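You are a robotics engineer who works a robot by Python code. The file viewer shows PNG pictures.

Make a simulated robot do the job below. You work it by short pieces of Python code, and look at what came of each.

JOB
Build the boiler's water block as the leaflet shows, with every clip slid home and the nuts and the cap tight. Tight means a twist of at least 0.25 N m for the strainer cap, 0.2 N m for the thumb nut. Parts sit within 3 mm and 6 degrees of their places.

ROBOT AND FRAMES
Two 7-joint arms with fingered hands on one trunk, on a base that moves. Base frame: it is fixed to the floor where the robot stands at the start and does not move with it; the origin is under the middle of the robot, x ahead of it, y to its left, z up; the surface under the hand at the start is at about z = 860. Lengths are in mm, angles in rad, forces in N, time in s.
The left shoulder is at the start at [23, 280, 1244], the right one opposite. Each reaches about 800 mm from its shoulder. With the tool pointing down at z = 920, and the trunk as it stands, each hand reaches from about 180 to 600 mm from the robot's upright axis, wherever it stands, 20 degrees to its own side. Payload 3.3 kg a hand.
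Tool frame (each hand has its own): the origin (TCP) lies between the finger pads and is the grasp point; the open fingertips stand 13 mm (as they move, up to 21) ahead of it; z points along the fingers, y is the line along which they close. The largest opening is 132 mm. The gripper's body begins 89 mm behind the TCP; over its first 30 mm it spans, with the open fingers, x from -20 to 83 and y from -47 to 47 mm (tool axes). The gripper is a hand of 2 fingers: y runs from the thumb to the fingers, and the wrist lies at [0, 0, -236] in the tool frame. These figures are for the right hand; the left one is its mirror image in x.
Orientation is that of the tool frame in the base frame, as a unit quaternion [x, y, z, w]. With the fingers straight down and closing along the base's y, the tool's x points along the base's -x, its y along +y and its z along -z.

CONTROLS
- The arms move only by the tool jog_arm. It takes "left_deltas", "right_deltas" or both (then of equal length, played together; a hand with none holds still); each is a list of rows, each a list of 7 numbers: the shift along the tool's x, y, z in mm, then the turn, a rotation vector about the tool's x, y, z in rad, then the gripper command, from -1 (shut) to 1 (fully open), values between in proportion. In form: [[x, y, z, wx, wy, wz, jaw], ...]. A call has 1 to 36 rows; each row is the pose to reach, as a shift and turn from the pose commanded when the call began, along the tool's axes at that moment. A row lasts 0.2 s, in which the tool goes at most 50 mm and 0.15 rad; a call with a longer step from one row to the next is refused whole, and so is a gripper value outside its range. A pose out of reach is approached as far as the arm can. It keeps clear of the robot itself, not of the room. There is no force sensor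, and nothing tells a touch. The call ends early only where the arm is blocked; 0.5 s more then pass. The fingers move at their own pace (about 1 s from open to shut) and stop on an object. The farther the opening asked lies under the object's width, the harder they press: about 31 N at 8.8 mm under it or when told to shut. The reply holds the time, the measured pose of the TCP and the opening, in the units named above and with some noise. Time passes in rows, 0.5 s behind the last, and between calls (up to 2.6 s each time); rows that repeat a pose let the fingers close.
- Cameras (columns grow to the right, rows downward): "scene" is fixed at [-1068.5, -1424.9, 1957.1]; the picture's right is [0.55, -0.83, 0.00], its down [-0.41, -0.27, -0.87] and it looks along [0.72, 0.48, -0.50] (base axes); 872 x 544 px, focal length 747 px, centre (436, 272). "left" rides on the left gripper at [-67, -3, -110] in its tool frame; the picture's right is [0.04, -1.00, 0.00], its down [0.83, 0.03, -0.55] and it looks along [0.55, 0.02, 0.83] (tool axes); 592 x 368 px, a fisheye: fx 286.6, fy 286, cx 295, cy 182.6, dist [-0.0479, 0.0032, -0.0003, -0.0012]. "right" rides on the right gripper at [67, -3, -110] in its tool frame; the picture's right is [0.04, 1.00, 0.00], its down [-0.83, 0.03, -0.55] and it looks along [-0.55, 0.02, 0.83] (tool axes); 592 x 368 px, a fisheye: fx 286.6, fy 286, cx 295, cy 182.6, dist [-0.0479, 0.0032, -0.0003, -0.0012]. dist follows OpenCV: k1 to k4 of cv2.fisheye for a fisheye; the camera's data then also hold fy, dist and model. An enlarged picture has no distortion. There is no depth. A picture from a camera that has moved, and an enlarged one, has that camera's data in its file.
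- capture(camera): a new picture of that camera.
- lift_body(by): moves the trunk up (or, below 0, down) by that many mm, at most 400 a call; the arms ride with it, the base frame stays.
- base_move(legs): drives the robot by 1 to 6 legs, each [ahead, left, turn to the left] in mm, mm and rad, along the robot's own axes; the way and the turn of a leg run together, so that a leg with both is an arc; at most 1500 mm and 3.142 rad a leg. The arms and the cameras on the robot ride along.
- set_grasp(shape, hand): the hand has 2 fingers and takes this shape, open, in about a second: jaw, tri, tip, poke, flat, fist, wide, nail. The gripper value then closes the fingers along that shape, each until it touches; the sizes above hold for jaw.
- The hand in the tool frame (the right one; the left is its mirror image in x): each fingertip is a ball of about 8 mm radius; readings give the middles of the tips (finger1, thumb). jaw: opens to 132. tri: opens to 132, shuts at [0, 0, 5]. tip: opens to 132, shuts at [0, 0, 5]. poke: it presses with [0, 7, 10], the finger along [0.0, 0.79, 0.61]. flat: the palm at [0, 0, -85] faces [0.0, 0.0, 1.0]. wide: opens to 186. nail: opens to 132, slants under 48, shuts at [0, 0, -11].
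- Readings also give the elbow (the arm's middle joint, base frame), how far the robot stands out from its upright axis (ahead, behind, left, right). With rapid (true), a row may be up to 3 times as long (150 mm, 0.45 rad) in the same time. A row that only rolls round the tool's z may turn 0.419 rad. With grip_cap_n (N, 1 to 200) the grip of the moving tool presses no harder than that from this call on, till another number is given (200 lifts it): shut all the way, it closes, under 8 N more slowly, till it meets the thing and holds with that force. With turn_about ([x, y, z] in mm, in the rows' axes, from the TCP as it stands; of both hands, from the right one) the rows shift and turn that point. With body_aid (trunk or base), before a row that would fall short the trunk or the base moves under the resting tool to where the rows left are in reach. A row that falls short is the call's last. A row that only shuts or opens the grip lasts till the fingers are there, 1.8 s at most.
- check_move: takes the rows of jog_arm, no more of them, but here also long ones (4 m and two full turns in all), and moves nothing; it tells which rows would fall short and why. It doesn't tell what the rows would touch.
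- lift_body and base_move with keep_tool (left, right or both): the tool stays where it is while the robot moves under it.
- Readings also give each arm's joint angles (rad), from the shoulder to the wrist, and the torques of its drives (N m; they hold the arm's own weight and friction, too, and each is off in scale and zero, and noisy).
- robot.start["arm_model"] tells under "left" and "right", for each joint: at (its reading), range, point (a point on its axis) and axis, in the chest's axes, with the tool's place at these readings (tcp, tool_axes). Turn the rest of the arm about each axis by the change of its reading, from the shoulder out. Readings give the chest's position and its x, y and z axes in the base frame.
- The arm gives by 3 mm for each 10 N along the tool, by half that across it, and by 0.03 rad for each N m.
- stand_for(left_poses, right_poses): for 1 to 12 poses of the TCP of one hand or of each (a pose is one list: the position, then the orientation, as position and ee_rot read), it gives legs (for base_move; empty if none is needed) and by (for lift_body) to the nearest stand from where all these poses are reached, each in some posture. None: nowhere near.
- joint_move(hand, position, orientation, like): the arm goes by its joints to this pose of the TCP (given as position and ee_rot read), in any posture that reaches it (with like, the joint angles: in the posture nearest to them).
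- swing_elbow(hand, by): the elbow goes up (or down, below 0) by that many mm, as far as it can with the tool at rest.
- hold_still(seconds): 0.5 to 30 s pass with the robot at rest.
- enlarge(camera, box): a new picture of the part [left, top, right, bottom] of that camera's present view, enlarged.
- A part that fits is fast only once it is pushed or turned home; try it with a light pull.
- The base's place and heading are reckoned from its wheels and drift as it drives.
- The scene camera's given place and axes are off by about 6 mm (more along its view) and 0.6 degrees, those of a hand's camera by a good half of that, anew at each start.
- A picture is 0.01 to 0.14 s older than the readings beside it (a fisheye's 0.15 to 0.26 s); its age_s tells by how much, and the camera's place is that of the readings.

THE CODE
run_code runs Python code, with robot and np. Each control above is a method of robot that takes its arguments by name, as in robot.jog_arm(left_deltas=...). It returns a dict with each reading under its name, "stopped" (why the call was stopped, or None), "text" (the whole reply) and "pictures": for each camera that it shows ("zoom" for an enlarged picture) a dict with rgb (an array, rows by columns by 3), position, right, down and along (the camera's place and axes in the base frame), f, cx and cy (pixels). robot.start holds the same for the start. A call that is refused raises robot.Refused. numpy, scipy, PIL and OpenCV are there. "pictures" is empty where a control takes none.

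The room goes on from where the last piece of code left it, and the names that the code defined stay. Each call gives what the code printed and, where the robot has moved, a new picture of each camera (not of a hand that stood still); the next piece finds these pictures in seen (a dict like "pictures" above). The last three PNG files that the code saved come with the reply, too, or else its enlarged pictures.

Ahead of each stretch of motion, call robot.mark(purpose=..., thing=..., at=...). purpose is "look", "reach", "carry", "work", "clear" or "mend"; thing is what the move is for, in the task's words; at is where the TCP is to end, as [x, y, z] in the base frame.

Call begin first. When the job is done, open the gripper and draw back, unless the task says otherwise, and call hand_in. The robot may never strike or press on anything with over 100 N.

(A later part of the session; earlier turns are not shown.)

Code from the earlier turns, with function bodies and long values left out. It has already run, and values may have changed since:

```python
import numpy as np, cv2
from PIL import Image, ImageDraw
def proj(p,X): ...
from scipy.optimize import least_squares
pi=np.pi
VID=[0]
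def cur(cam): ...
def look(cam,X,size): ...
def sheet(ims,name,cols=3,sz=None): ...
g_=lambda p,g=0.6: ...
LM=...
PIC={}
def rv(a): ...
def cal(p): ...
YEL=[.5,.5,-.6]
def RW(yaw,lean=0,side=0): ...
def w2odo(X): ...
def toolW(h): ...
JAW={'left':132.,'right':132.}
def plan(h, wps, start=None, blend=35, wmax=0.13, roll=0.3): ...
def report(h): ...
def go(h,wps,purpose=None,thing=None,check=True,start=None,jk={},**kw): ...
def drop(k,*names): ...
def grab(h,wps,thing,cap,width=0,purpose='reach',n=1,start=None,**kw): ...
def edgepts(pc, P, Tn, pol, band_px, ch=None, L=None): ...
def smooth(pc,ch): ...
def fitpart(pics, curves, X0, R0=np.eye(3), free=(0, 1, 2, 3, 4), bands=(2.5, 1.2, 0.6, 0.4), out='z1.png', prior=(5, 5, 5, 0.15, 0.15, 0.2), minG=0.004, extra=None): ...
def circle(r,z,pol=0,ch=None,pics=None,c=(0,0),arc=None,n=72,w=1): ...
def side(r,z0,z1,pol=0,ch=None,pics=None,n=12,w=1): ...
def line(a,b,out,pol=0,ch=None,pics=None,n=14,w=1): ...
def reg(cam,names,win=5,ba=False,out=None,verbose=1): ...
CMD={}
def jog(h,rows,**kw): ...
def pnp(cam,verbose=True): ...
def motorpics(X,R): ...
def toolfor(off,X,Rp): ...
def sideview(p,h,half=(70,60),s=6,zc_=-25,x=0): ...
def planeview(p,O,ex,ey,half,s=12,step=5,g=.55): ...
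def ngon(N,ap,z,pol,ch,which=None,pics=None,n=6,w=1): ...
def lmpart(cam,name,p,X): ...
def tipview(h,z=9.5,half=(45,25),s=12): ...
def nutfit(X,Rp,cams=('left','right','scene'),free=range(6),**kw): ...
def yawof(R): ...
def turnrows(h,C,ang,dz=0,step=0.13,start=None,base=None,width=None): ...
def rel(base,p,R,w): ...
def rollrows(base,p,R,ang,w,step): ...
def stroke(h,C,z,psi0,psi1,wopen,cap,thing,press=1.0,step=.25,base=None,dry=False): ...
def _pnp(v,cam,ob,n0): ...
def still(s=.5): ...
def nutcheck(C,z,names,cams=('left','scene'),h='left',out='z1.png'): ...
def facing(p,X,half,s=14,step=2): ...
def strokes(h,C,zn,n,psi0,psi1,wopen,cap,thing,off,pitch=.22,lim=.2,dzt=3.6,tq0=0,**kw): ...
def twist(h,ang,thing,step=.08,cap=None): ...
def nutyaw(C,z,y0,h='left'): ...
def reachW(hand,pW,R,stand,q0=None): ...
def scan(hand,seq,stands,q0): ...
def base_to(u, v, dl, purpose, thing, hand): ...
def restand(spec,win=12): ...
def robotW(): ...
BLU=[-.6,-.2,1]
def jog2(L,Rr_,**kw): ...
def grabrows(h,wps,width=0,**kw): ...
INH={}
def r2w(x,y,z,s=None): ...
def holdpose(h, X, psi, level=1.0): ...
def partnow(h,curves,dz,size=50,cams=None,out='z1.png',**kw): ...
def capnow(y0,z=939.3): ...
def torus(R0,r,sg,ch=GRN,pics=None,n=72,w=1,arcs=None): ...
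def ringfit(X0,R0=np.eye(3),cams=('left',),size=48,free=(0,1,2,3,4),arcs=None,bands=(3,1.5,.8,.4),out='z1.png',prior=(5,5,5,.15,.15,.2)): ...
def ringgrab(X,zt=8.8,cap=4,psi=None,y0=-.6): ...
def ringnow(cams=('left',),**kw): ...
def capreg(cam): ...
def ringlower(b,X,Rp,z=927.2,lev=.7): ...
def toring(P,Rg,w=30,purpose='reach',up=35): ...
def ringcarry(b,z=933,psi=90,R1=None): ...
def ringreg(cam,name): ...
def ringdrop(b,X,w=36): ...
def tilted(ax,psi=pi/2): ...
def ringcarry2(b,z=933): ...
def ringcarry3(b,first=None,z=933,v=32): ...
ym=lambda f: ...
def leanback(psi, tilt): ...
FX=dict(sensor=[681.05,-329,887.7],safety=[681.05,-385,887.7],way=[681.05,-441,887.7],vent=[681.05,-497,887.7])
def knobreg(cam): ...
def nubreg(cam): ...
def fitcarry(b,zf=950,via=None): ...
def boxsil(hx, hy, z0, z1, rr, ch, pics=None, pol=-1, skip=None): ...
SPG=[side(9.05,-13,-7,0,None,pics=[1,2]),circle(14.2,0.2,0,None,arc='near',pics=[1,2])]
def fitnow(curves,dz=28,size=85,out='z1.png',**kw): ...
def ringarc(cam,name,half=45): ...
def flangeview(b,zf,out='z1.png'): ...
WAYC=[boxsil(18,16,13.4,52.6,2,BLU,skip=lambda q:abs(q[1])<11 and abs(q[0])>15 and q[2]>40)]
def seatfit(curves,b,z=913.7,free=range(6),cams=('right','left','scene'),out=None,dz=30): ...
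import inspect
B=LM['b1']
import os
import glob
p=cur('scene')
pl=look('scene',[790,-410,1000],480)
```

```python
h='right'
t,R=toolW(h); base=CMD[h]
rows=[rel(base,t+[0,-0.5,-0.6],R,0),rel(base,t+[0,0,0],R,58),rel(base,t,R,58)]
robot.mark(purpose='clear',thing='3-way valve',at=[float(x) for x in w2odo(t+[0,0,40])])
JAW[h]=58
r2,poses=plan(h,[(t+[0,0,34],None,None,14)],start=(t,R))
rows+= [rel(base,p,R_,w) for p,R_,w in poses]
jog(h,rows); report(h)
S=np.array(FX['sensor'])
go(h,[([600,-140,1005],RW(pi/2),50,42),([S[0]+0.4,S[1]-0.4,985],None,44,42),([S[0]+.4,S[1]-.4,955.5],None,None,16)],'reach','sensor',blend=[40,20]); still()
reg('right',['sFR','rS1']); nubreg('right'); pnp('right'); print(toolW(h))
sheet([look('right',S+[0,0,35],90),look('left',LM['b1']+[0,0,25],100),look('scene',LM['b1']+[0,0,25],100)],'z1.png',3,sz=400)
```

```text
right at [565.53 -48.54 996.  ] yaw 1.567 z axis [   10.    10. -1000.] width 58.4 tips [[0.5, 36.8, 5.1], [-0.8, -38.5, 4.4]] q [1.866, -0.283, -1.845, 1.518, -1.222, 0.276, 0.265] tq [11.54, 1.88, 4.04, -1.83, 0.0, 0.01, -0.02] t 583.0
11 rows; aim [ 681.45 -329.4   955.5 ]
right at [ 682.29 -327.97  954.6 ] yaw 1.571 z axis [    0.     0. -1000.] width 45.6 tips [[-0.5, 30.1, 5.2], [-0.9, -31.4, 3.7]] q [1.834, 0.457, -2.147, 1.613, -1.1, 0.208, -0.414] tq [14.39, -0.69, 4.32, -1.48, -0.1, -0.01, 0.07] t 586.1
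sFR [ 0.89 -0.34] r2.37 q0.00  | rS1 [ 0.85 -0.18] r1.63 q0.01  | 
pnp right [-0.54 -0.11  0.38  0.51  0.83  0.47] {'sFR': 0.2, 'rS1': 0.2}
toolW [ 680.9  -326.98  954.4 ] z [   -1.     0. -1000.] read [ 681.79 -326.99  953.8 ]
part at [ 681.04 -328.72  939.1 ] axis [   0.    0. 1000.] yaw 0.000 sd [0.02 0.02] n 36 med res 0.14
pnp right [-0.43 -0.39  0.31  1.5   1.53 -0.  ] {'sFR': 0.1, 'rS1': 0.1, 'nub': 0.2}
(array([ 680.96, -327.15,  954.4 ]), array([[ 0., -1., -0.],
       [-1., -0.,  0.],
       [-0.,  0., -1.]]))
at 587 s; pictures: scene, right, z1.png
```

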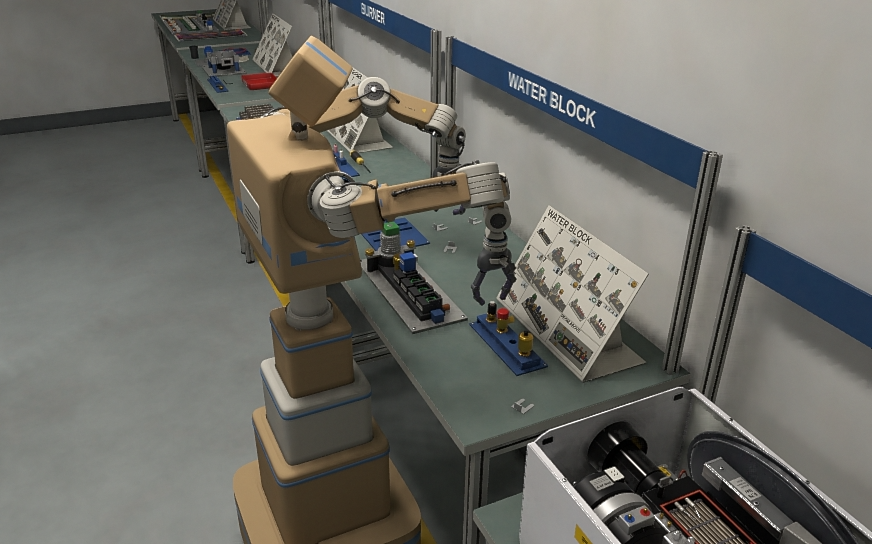

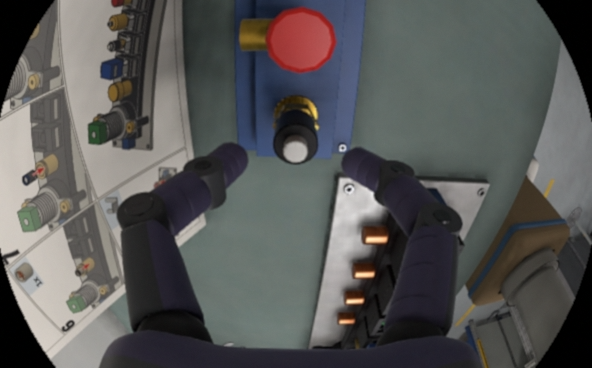

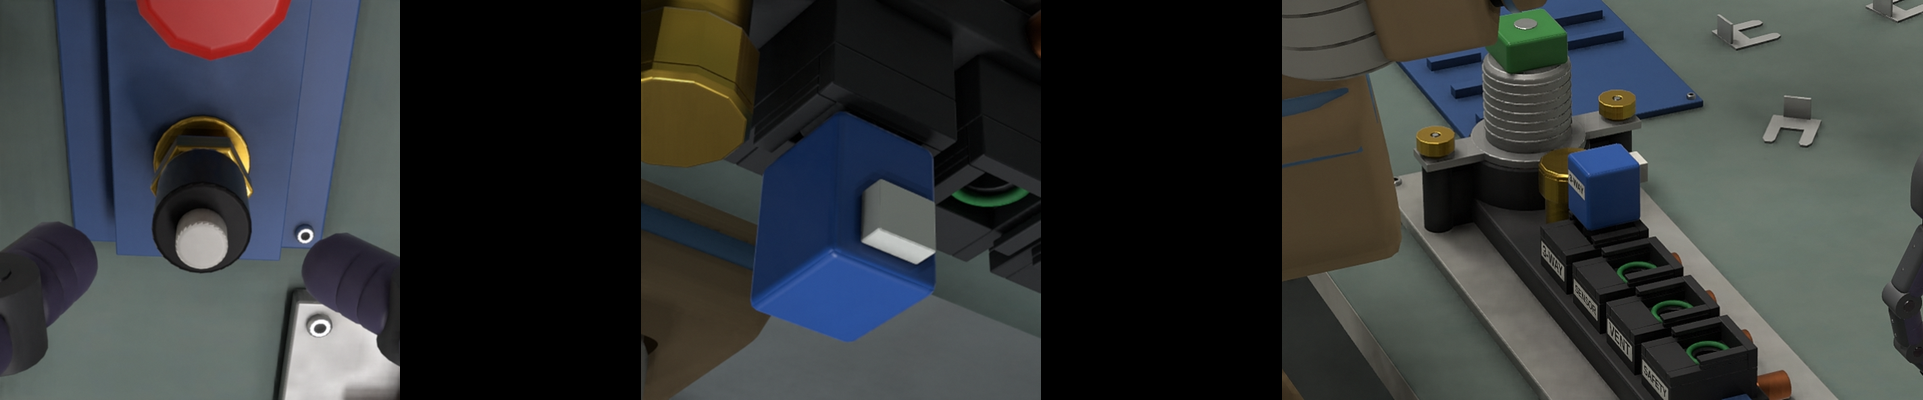

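```python
reg('left',['sFL','tS2','sFR'])
print(WAYC[0]['ch'],WAYC[0]['pics'],WAYC[0]['pol'])
X0=np.array([561,-50,913.7])
pl=look('left',X0+[0,0,33],85); ps=look('scene',X0+[0,0,33],60)
C=[boxsil(18,16,13,53,2.5,BLU)]
X,Rp=fitpart([pl,ps],C,X0,free=range(6),bands=(3,2,1,.5),out='z1.png')
tipview('right').save('z2.png')
```

```text
sFL [1.07 0.27] r2.37 q0.00  | tS2 [1.05 0.33] r1.66 q0.00  | sFR [0.75 0.26] r2.20 q0.04  | 
pnp left [-0.69 -0.23 -0.22  0.1   1.39  0.63] {'sFL': 0.3, 'tS2': 0.3, 'sFR': 0.1}
toolW [ 736.67   71.88 1015.06] z [ -90.  -74. -993.] read [ 736.51   71.39 1017.3 ]
[-0.6, -0.2, 1] None -1
part at [560.24 -48.83 915.58] axis [ 25.  21. 999.] yaw 0.052 sd [0.3  0.21 0.08 6.05 8.82 6.88] n 85 med res 0.52
at 587 s; pictures: z1.png, z2.png
```

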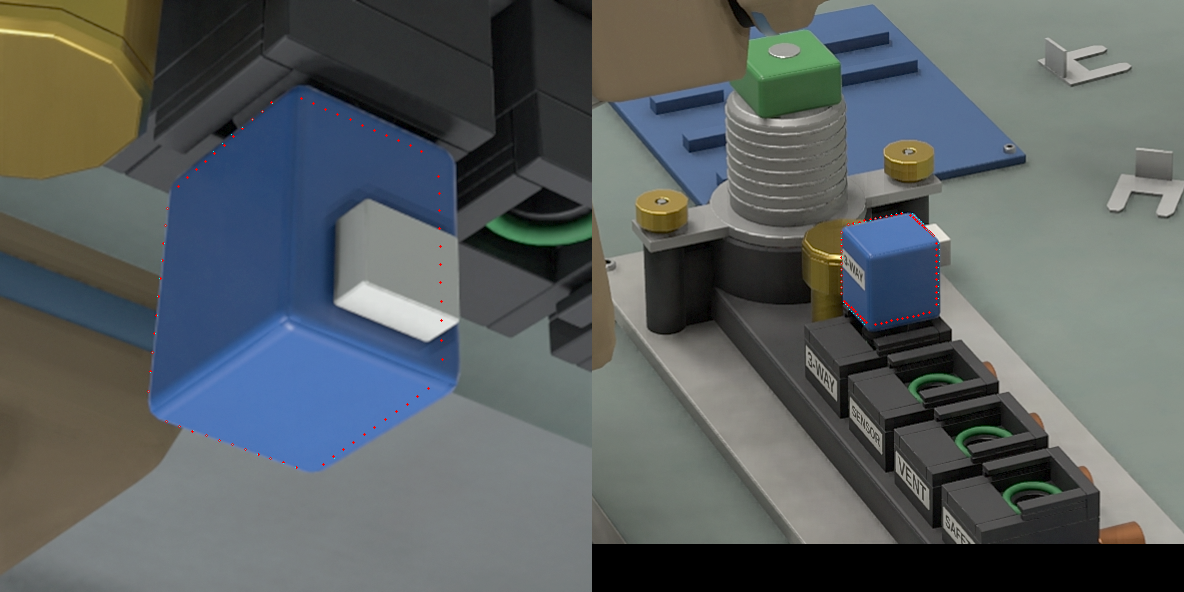

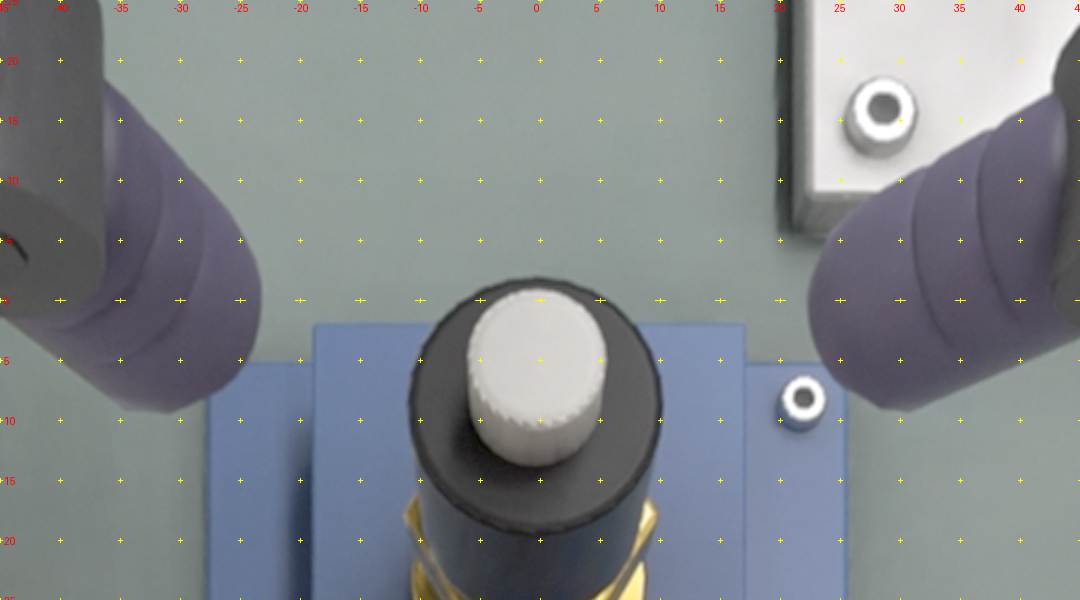

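```python
pics=[PIC[k] for k in [('S','f3'),('P','f3'),('M','f3'),('G','f3'),('E','right','f3')]]
Xr=np.array(FX['way'])
ims=[]
for p in pics:
    pc=cal(p); im=g_(pc,.7); d=ImageDraw.Draw(im)
    cc=boxsil(18,16,13,53,2.5,BLU)['fn'](pc['position']-Xr)
    for u in proj(pc,Xr+cc['pts']): d.ellipse([u[0]-1,u[1]-1,u[0]+1,u[1]+1],fill=(255,0,0))
    ims.append(im); print(p['cam'],pc['position'].round(0),im.size)
sheet(ims,'z1.png',3,sz=400)
```

```text
scene [ -167. -1768.  1956.] (872, 544)
right [ 688. -507. 1075.] (592, 592)
right [ 528. -465. 1122.] (592, 592)
right [ 560. -466. 1122.] (592, 592)
right [ 434. -330. 1228.] (592, 592)
at 587 s; pictures: z1.png
```

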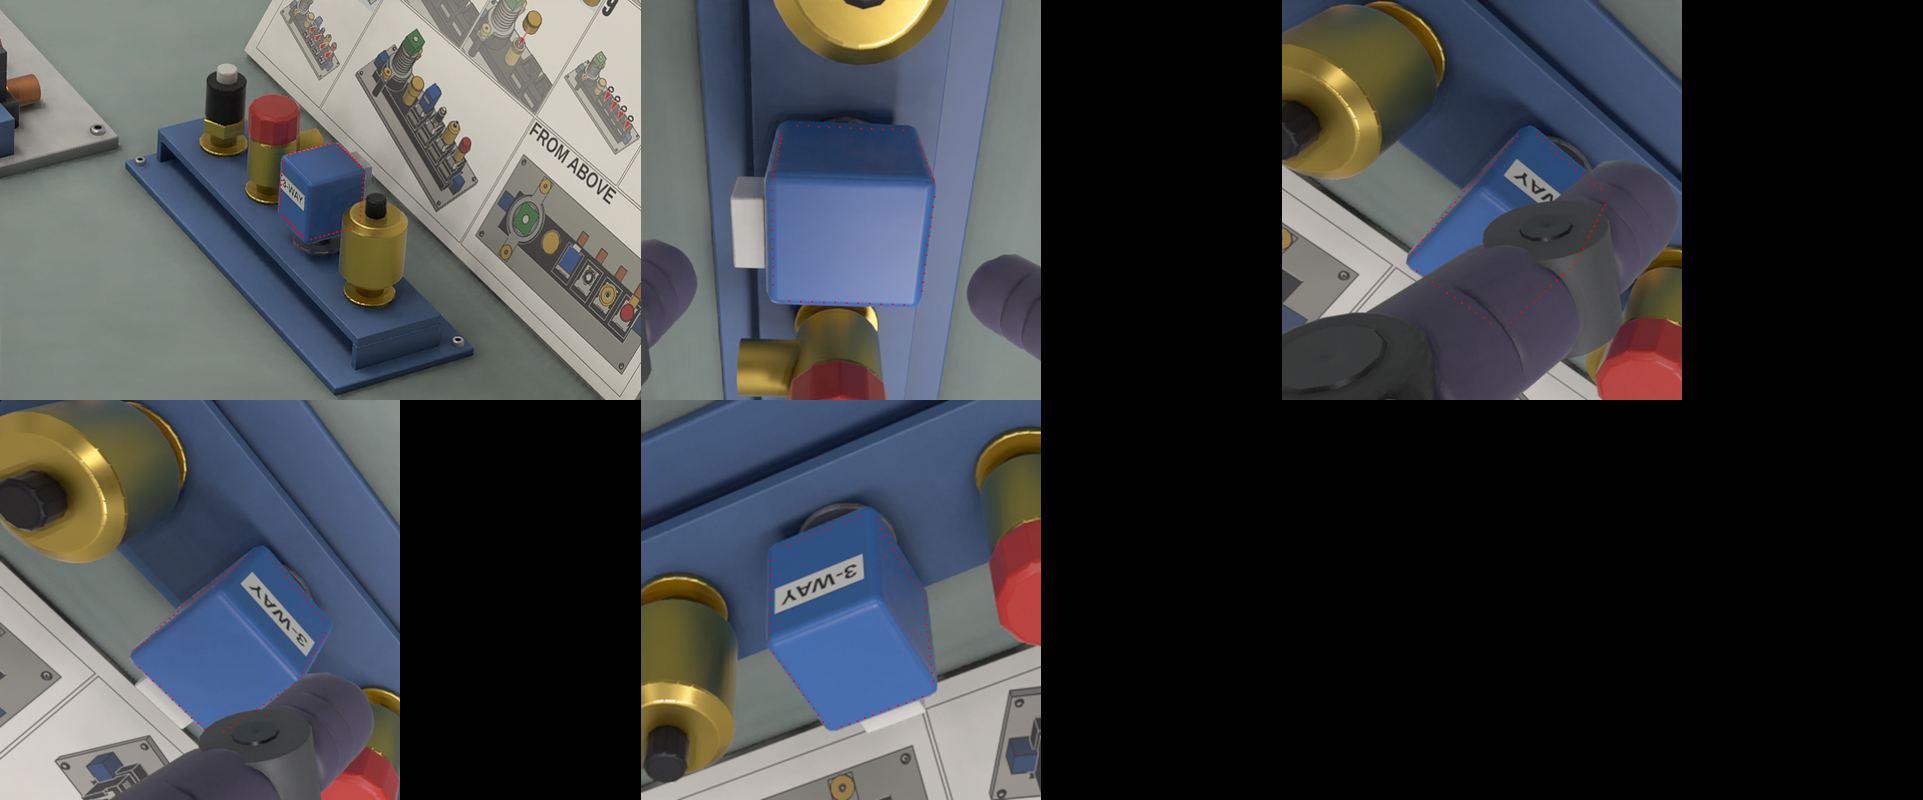

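```python
def boxedges(prm,cam):
    hx,hy,z0,z1,rr=prm; c=np.array([0,0,(z0+z1)/2]); hs=np.array([hx,hy,(z1-z0)/2]); out={}
    for ax in range(3):
        a,b=[k for k in range(3) if k!=ax]
        for sa in(1,-1):
            for sb in(1,-1):
                for i,s_ in enumerate(np.linspace(-1,1,11)*(hs[ax]-4.5)):
                    q=c.copy(); q[ax]+=s_; q[a]+=sa*(hs[a]-rr); q[b]+=sb*(hs[b]-rr); tg=np.eye(3)[ax]; n=np.cross(tg,cam-q); n/=np.linalg.norm(n)
                    for sg in(1,-1):
                        m=n*sg; out[(ax,sa,sb,i,sg)]=(q+m*rr,m,tg,m[a]*sa>0 and m[b]*sb>0)
    return out
views=[(cal(PIC[('P','f3')]),0,None),(cal(PIC[('E','right','f3')]),0,None),(cal(PIC[('S','f3')]),0,None),(cal(pl),1,BLU),(cal(ps),1,BLU)]
x=np.r_[18.3,16.8,12.7,53.8,2.,561,-50,913.7,0,0,0]
def pose_of(x,k): return (Xr,np.eye(3)) if k==0 else (x[5:8],rv(x[8:11]))
for band in(2,1.2,.6):
    data=[]
    for pc,k,ch in views:
        X,R=pose_of(x,k); E=boxedges(x[:5],R.T@(pc['position']-X)); ks=[q for q in E if E[q][3]]
        P=X+np.array([E[q][0] for q in ks])@R.T; O=np.array([E[q][1] for q in ks])@R.T; T=np.array([E[q][2] for q in ks])@R.T
        sc_=np.linalg.norm(proj(pc,X+pc['right'])-proj(pc,X))
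        e,n,g=edgepts(pc,P,(P+.1*O,P+.1*T),0 if ch is None else -1,max(2.5,band*sc_),L=smooth(pc,ch)); ok=(g>.004)&(g>.2*np.percentile(g,75))
        data.append(([q for q,o in zip(ks,ok) if o],e[ok],n[ok],sc_))
    def f(x):
        o=[]
        for (pc,k,ch),(ks,e,n,sc_) in zip(views,data):
            X,R=pose_of(x,k); E=boxedges(x[:5],R.T@(pc['position']-X)); P=X+np.array([E[q][0] for q in ks])@R.T
            o.append(((proj(pc,P)-e)*n).sum(1)/sc_)
        return np.r_[np.concatenate(o),(x[4]-2)*.3]
    s=least_squares(f,x,loss='soft_l1',f_scale=.15,x_scale=[1]*8+[.03]*3); x=s.x; print(np.round(x,3),np.median(abs(s.fun)))
ims=[]
for pc,k,ch in views:
    X,R=pose_of(x,k); E=boxedges(x[:5],R.T@(pc['position']-X)); im=g_(pc,.7); d=ImageDraw.Draw(im)
    for u in proj(pc,X+np.array([E[q][0] for q in E if E[q][3]])@R.T): d.ellipse([u[0]-1,u[1]-1,u[0]+1,u[1]+1],fill=(255,0,0))
    ims.append(im)
sheet([ims[0],ims[1],ims[3]],'z1.png',3)
```

```text
[ 19.26  17.2   10.34  53.27   4.28 561.47 -49.51 915.71   0.    -0.01  -0.  ] 0.2205094164626845
[ 19.5   17.34  10.1   53.44   5.04 561.51 -49.45 915.76   0.01  -0.01  -0.  ] 0.20576968059808776
[ 19.34  17.18  10.42  53.14   4.2  561.48 -49.55 915.79   0.    -0.01   0.  ] 0.15276144439042125
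at 587 s; pictures: z1.png
```

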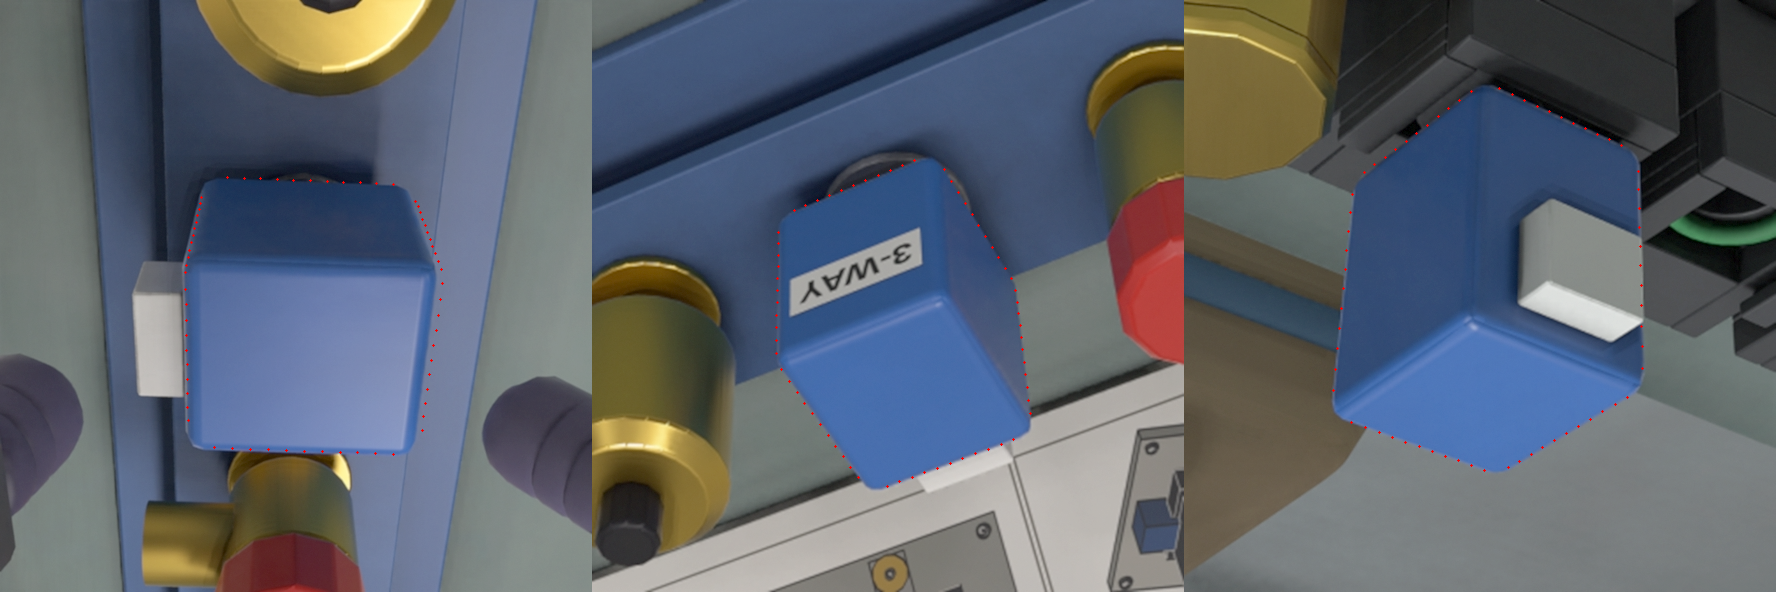

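```python
ps=look('scene',[561,-50,945],40)
a=planeview(PIC[('S','f3')],Xr+[-18,0,32],[0,-1,0],[0,0,1],(25,34),s=9,step=2)
b=planeview(ps,np.array([561,-50,913.7])+[-18,0,32],[0,-1,0],[0,0,1],(25,34),s=9,step=2)
c=planeview(PIC[('S','f3')],Xr+[0,-16,32],[1,0,0],[0,0,1],(25,34),s=9,step=2)
d=planeview(ps,np.array([561,-50,913.7])+[0,-16,32],[1,0,0],[0,0,1],(25,34),s=9,step=2)
sheet([a,b,c,d],'z1.png',4)
```

```text
at 587 s; pictures: z1.png
```

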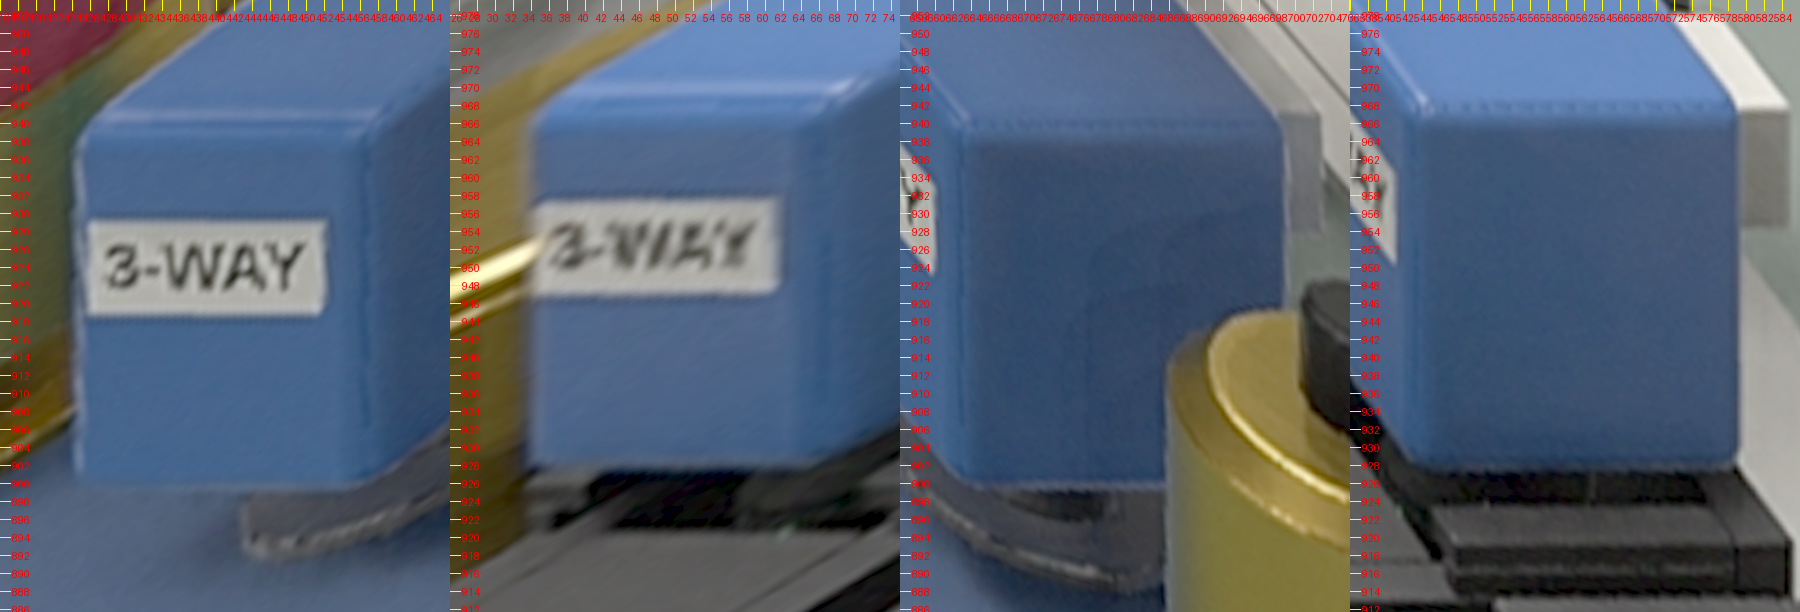

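```python
h='right'; b_thing='sensor'
S=np.array([681.05,-328.9,887.7])
grab(h,[([S[0]-.45,S[1]+.3,930.8],RW(pi/2),40,12)],'sensor',20); still()
reg('right',['sFR','rS1']); nubreg('right'); pnp('right'); t,R=toolW(h); print(t)
INH[h]=(R.T@(S-t),R.T); print(INH[h][0])
tipview(h).save('z2.png')
sheet([look('scene',S+[0,0,35],70)],'z1.png',1)
```

```text
5 rows; aim [ 680.6 -328.6  930.8]
right at [ 681.53 -328.45  930.8 ] yaw 1.571 z axis [    0.     0. -1000.] width 19.0 tips [[0.3, 18.5, 5.7], [0.2, -14.9, 3.6]] q [1.777, 0.45, -2.161, 1.585, -1.065, 0.169, -0.428] tq [15.1, -0.34, 4.47, -1.13, -0.07, -0.04, 0.01] t 589.0
sFR [ 0.14 -0.06] r2.37 q0.00  | rS1 [ 4.18 -4.52] r1.45 q0.13 DROPPED | 
pnp right [-0.04  0.04  0.03  0.07  0.05  0.6 ] {'sFR': 0.0}
toolW [ 680.66 -328.04  931.16] z [   -0.    -1. -1000.] read [ 681.53 -328.45  930.9 ]
part at [ 680.36 -328.31  939.1 ] axis [   0.    0. 1000.] yaw 0.000 sd [0.13 0.08] n 19 med res 1.39
pnp right [ 1.12 -1.34  0.6   3.25  2.38  3.33] {'sFR': 0.5, 'nub': 0.5}
[ 681.37 -329.08  931.95]
[-0.08  0.21 44.26]
at 590 s; pictures: scene, right, z2.png, z1.png
```

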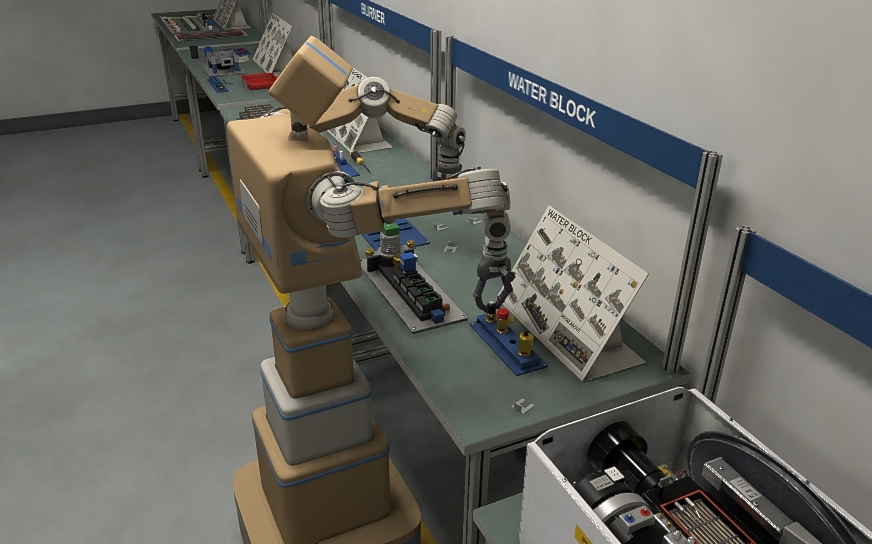

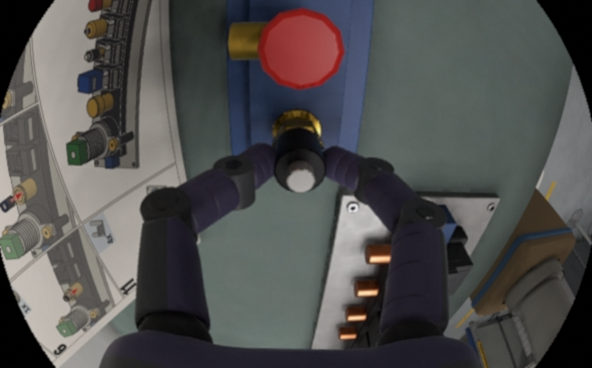

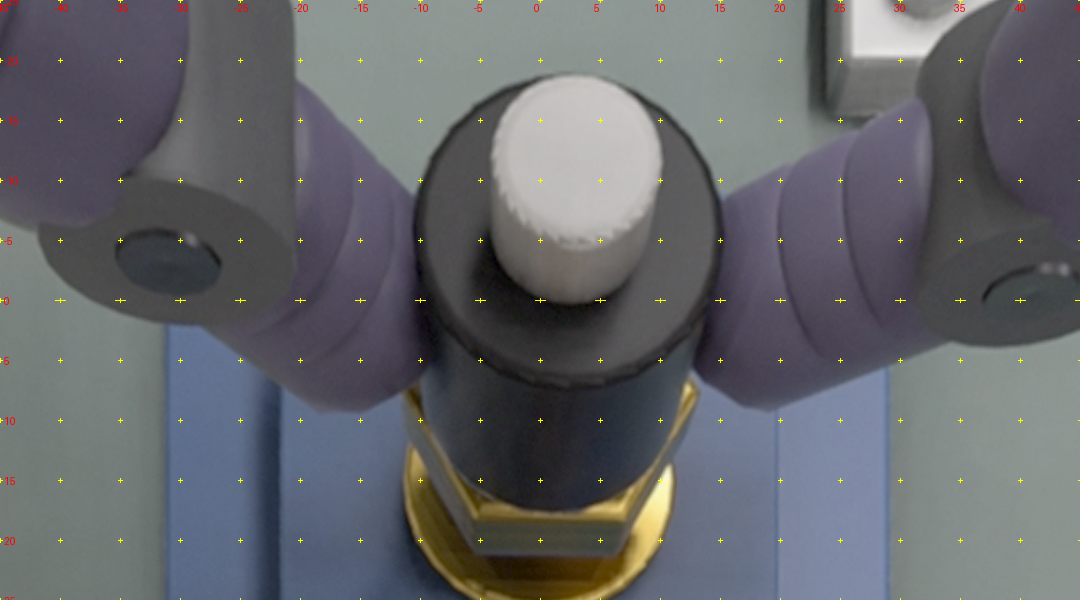

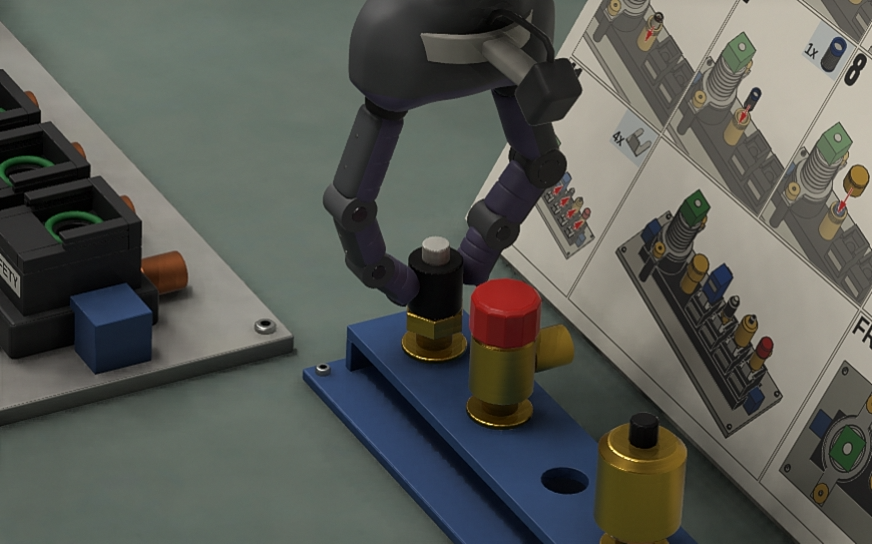

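```python
drop(('right',VID[0]),'nub'); pnp('right'); t,R=toolW(h); print(t)
INH[h]=(R.T@(S+[-.4,0,0]-t),R.T@rv([0,-.035,0])); print(INH[h])
def fitcarry2(b,zf=950,via=None):
    h='right'; t,R=toolW(h); B=LM[b]; P,Rg=holdpose(h,[B[0],B[1],zf],pi/2)
    wps=[(t+[0,0,24],None,None,9),(t+[0,0,66],None,None,22)]+(via or [])+[(P+[8,-16,10],Rg,None,42),(P,None,None,14)]
    go(h,wps,'carry',b_thing,blend=[0,14]+[30]*len(via or [])+[10]); still()
fitcarry2('b2')
ringreg('right','r3'); reg('right',['studN','studF']); reg('left',['sFL','tS2','sFR'])
print([ (c.get('pics'),c.get('ch'),c.get('pol')) for c in SPG])
t,R=toolW(h); X=t+R@INH[h][0]
sheet([look('right',X+[0,0,25],85),look('left',X+[0,0,20],90),look('scene',X+[0,0,20],60)],'z1.png',3,sz=400)
```

```text
pnp right [-0.04  0.04  0.03  0.07  0.05  0.6 ] {'sFR': 0.0}
[ 680.66 -328.04  931.16]
(array([ 0.82, -0.  , 43.46]), array([[ 0.  , -1.  ,  0.  ],
       [-1.  , -0.  ,  0.04],
       [-0.04, -0.  , -1.  ]]))
14 rows; aim [ 562.53 -103.18  993.43]
right at [ 562.32 -105.81  994.5 ] yaw 1.569 z axis [ -35.    3. -999.] width 19.0 tips [[0.3, 18.5, 5.7], [0.2, -14.9, 3.6]] q [1.852, -0.094, -1.854, 1.721, -1.216, 0.253, 0.267] tq [12.36, 2.16, 4.47, -1.36, 0.03, -0.08, 0.07] t 593.5
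part at [ 563.87 -157.65  911.8 ] axis [   0.    0. 1000.] yaw 0.000 sd [0.02 0.02] n 144 med res 0.58
studN [3.12 0.62] r2.00 q0.10 DROPPED | studF [3.26 0.23] r2.00 q0.07  | 
pnp right [-2.16  0.12 -0.1  -0.22  2.37  2.36] {'r3': 0.1, 'studF': 0.0}
toolW [ 562.62 -104.79  993.69] z [ -38.   -0. -999.] read [ 562.32 -105.81  994.4 ]
sFL [-0.54  1.52] r2.37 q0.00  | tS2 [-0.4   1.85] r1.66 q0.00  | sFR [-0.01  0.8 ] r2.11 q0.04  | 
pnp left [ 0.18 -1.58 -0.63 -0.43  0.2  -1.14] {'sFL': 0.4, 'tS2': 0.5, 'sFR': 0.1}
toolW [ 736.67   73.16 1014.76] z [ -91.  -75. -993.] read [ 735.54   73.49 1016.9 ]
[([1, 2], None, 0), ([1, 2], None, 0)]
at 594 s; pictures: scene, right, z1.png
```

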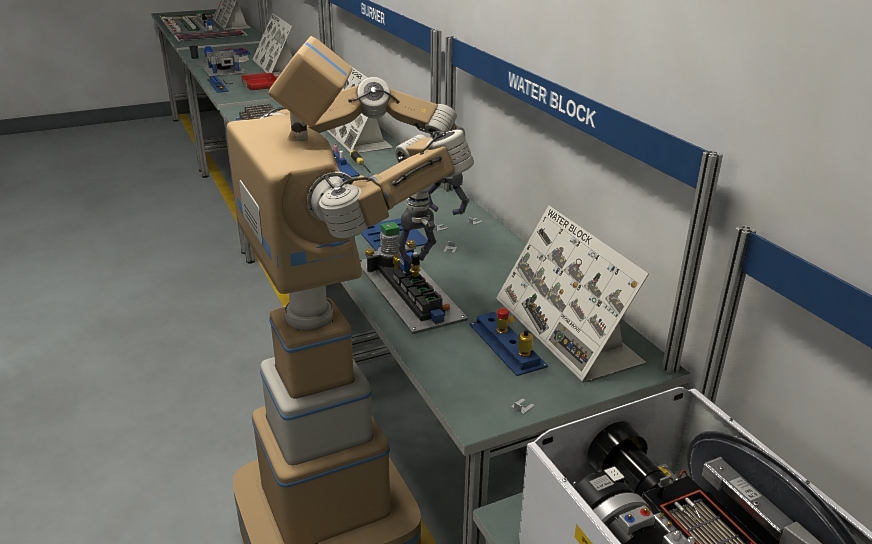

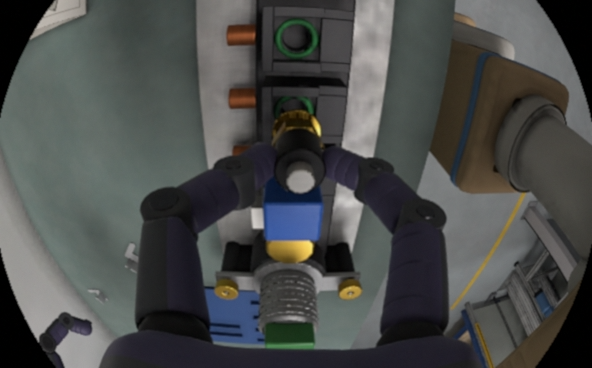

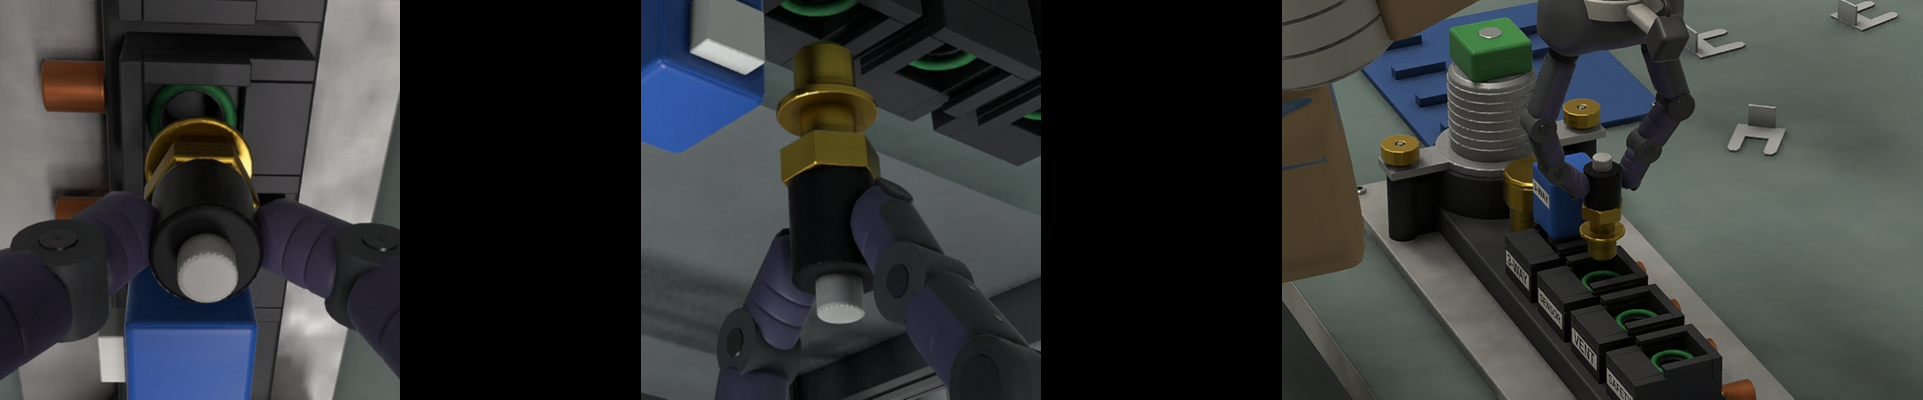

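```python
k=('right',VID[0]); drop(k,'r3'); ringreg('right','r3'); ringreg('right','r4'); drop(k,'studF'); reg('right',['studN','studF'])
SENS=[side(9.05,-13.5,-7,-1,YEL,pics=[1,2]),circle(14.2,0,-1,YEL,pics=[0,1,2],arc='near'),side(11.8,22,30,0,'rgb',pics=[1,2]),circle(6,51.5,-1,None,arc='far')]
X,Rp=fitnow(SENS,dz=25)
```

```text
part at [ 561.22 -157.62  911.8 ] axis [   0.    0. 1000.] yaw 0.000 sd [0.02 0.02] n 144 med res 0.65
Traceback (most recent call last):
  File "code212", line 1, in <module>
    k=('right',VID[0]); drop(k,'r3'); ringreg('right','r3'); ringreg('right','r4'); drop(k,'studF'); reg('right',['studN','studF'])
                                                             ~~~~~~~^^^^^^^^^^^^^^
  File "code151", line 4, in ringreg
    p=look(cam,LM[name],50); Xc,_=fitpart([p],RING,LM[name],free=(0,1),bands=(2,1,.5),out=None); lmpart(cam,name,p,Xc)
                                  ~~~~~~~^^^^^^^^^^^^^^^^^^^^^^^^^^^^^^^^^^^^^^^^^^^^^^^^^^^^^^
  File "code33", line 41, in fitpart
    s=least_squares(f,xx[free],x_scale=np.array([1,1,1,.03,.03,.03])[free]); X,R,xx=pose_(s.x)
  File "code33", line 39, in f
    r=np.concatenate(o); k=max(1.0,band*1.5); r=np.sign(r)*k*np.sqrt(np.log1p((r/k)**2))
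ValueError: need at least one array to concatenate
at 594 s; pictures: 1744_zoom.png, 1745_zoom.png
```

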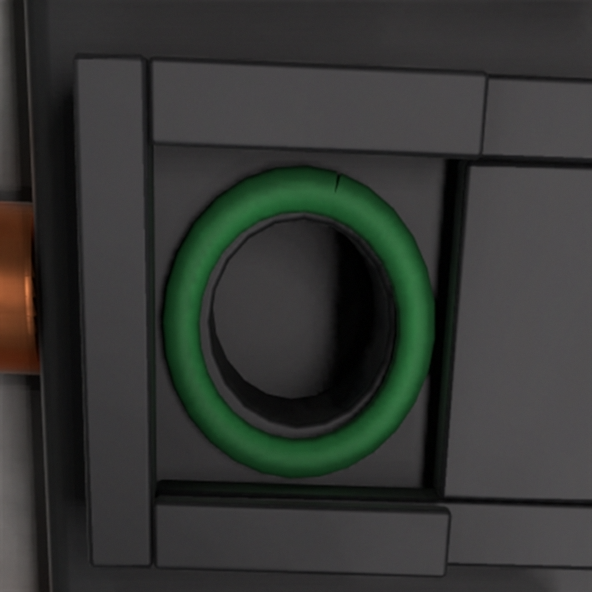

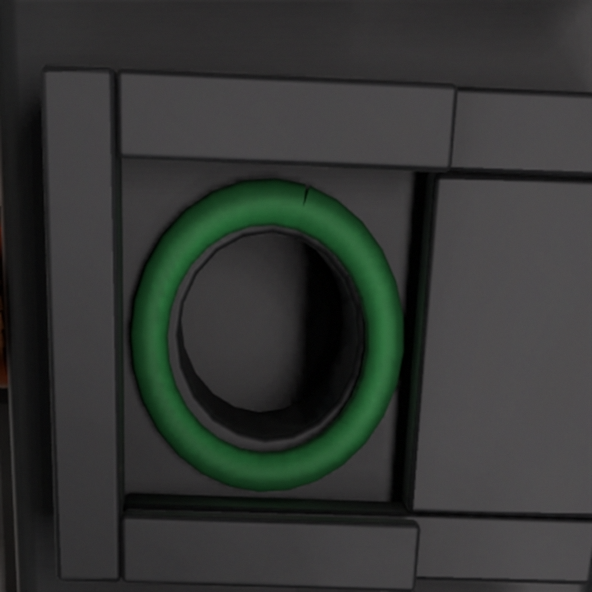

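```python
drop(k,'studF'); reg('right',['studN','studF'])
SENS=[side(9.05,-13.5,-7,-1,YEL,pics=[1,2]),circle(14.2,0,-1,YEL,pics=[0,1,2],arc='near'),side(11.8,22,30,0,'rgb',pics=[1,2]),circle(6,51.5,-1,None,arc='far')]
X,Rp=fitnow(SENS,dz=25)
```

```text
studN [-0.05  0.55] r2.00 q0.07 DROPPED | studF [-0.  0.] r2.00 q0.07  | 
pnp right [-2.17  0.13 -0.11 -0.22  2.37  2.33] {'r3': 0.1, 'studF': 0.0}
toolW [ 562.62 -104.78  993.68] z [ -38.   -0. -999.] read [ 562.32 -105.81  994.4 ]
part at [ 560.64 -105.24  951.04] axis [   2.    8. 1000.] yaw 0.087 sd [ 0.04  0.05  0.03  1.5   1.23 20.72] n 270 med res 0.58
in hand [ 0.46  0.34 42.69] [  -8.   37. -999.] tip [ 560.61 -105.37  935.04]
at 594 s; pictures: z1.png
```

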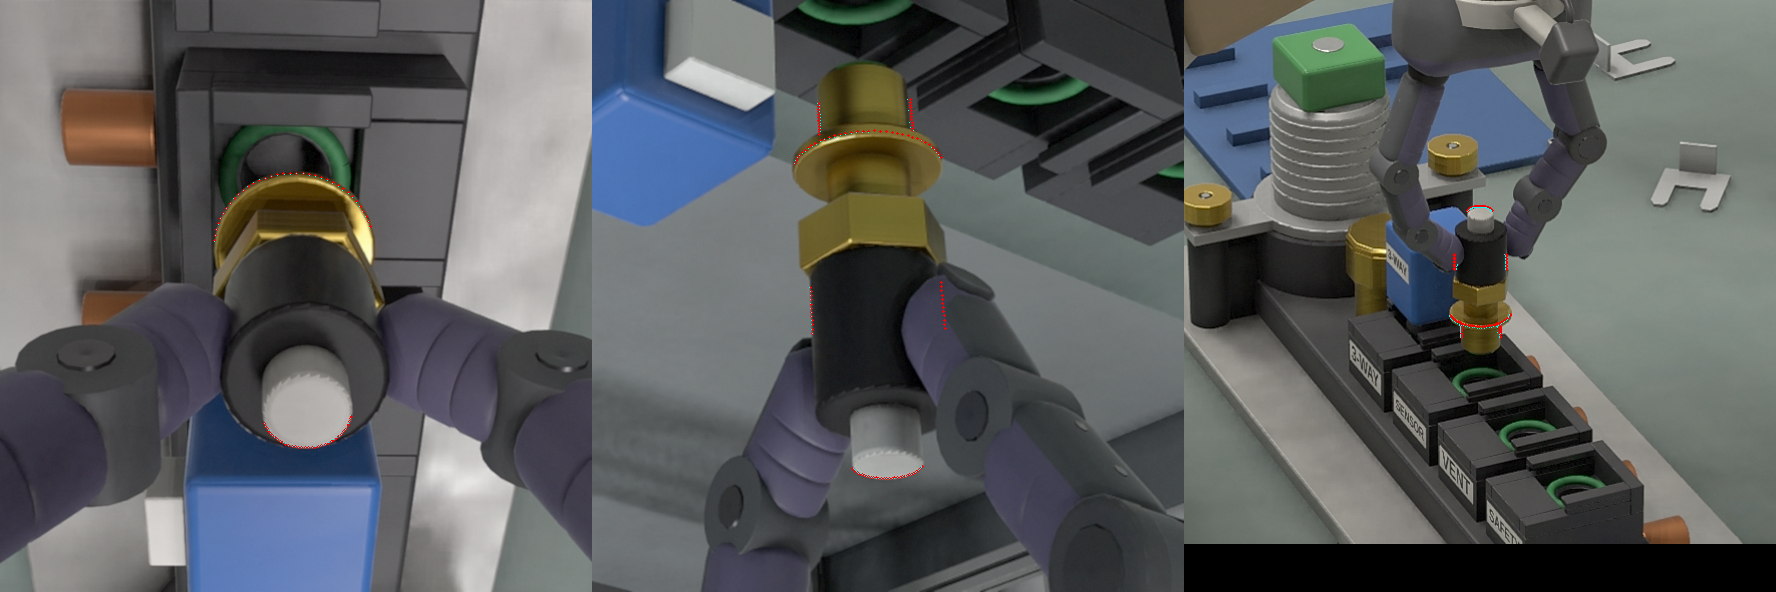

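```python
pl=look('left',X+[0,0,0],55); ps=look('scene',X,50)
def nearplane(p,X,r,half,s=14):
    o=cal(p)['position']; d=(np.array(X)-o)*[1,1,0]; d/=np.linalg.norm(d); return facing(p,np.array(X)-d*r,half,s=s)
sheet([nearplane(pl,X,14.2,(20,22)),nearplane(ps,X,14.2,(20,22)),facing(pl,X,(20,22))],'z1.png',3)
```

```text
elev 27.432611097453957
elev 29.165031950285307
elev 26.413350302948164
at 594 s; pictures: z1.png
```

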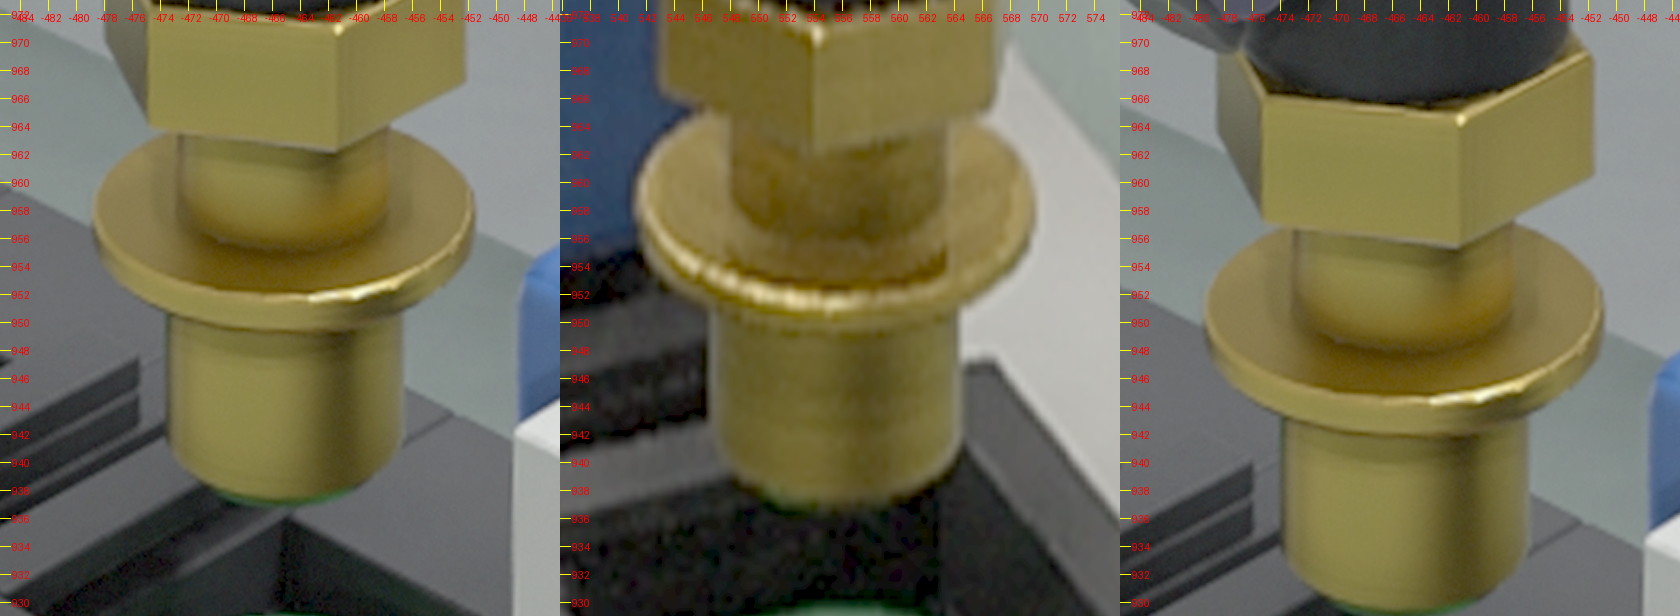

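```python
SENS=[side(9.05,-13.5,-7,-1,YEL,pics=[1,2]),circle(14.3,-1.4,0,'rgb',pics=[0,1,2],arc='near'),side(11.8,22,30,0,'rgb',pics=[2]),circle(6,51.5,-1,None,arc='far')]
X,Rp=fitnow(SENS,dz=25,free=range(5),bands=(1,.5),out=None)
P,Rg=holdpose(h,[561.1,-104.3,932],pi/2)
go(h,[(P,Rg,None,9)],'carry','sensor'); still()
ringreg('right','r3'); reg('right',['studN','studF']); reg('left',['sFL','tS2','sFR'])
X,Rp=fitnow(SENS,dz=25,free=range(5),out='z1.png')
```

```text
part at [ 560.7  -104.27  951.22] axis [   1.  -15. 1000.] yaw 0.087 sd [0.04 0.05 0.03 1.25 1.12] n 264 med res 0.58
in hand [-0.51  0.28 42.51] [  15.   37. -999.] tip [ 560.68 -104.03  935.22]
4 rows; aim [ 562.96 -104.17  974.47]
right at [ 562.99 -104.44  973.9 ] yaw 1.569 z axis [ -31.  -10. -999.] width 19.0 tips [[0.3, 18.5, 5.7], [0.2, -14.9, 3.6]] q [1.812, -0.122, -1.888, 1.686, -1.204, 0.222, 0.257] tq [13.11, 1.94, 4.82, -0.99, -0.02, -0.07, 0.07] t 595.1
part at [ 562.13 -158.54  911.8 ] axis [   0.    0. 1000.] yaw 0.000 sd [0.02 0.02] n 144 med res 0.62
studN [ 0.5  -0.62] r2.00 q0.07  | studF [ 0.62 -0.33] r2.00 q0.07  | 
pnp right [-0.87  0.88 -0.31  0.21  0.47 -1.51] {'r3': 0.3, 'studN': 0.4, 'studF': 0.4}
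toolW [ 563.   -103.25  974.25] z [ -33.  -12. -999.] read [ 563.13 -104.47  974.1 ]
sFL [-0.49  1.59] r2.38 q0.00  | tS2 [-0.36  1.93] r1.66 q0.00  | sFR [0.06 0.88] r2.10 q0.04  | 
pnp left [ 0.14 -1.65 -0.64 -0.46  0.23 -1.18] {'sFL': 0.4, 'tS2': 0.4, 'sFR': 0.1}
toolW [ 736.66   73.22 1014.76] z [ -91.  -75. -993.] read [ 735.54   73.49 1016.9 ]
part at [ 561.62 -103.32  931.8 ] axis [  -5.   -2. 1000.] yaw 0.086 sd [0.04 0.04 0.03 1.22 1.17] n 274 med res 0.46
in hand [-0.44 -0.01 42.47] [  14.   37. -999.] tip [ 561.69 -103.28  915.8 ]
at 596 s; pictures: scene, right, z1.png
```

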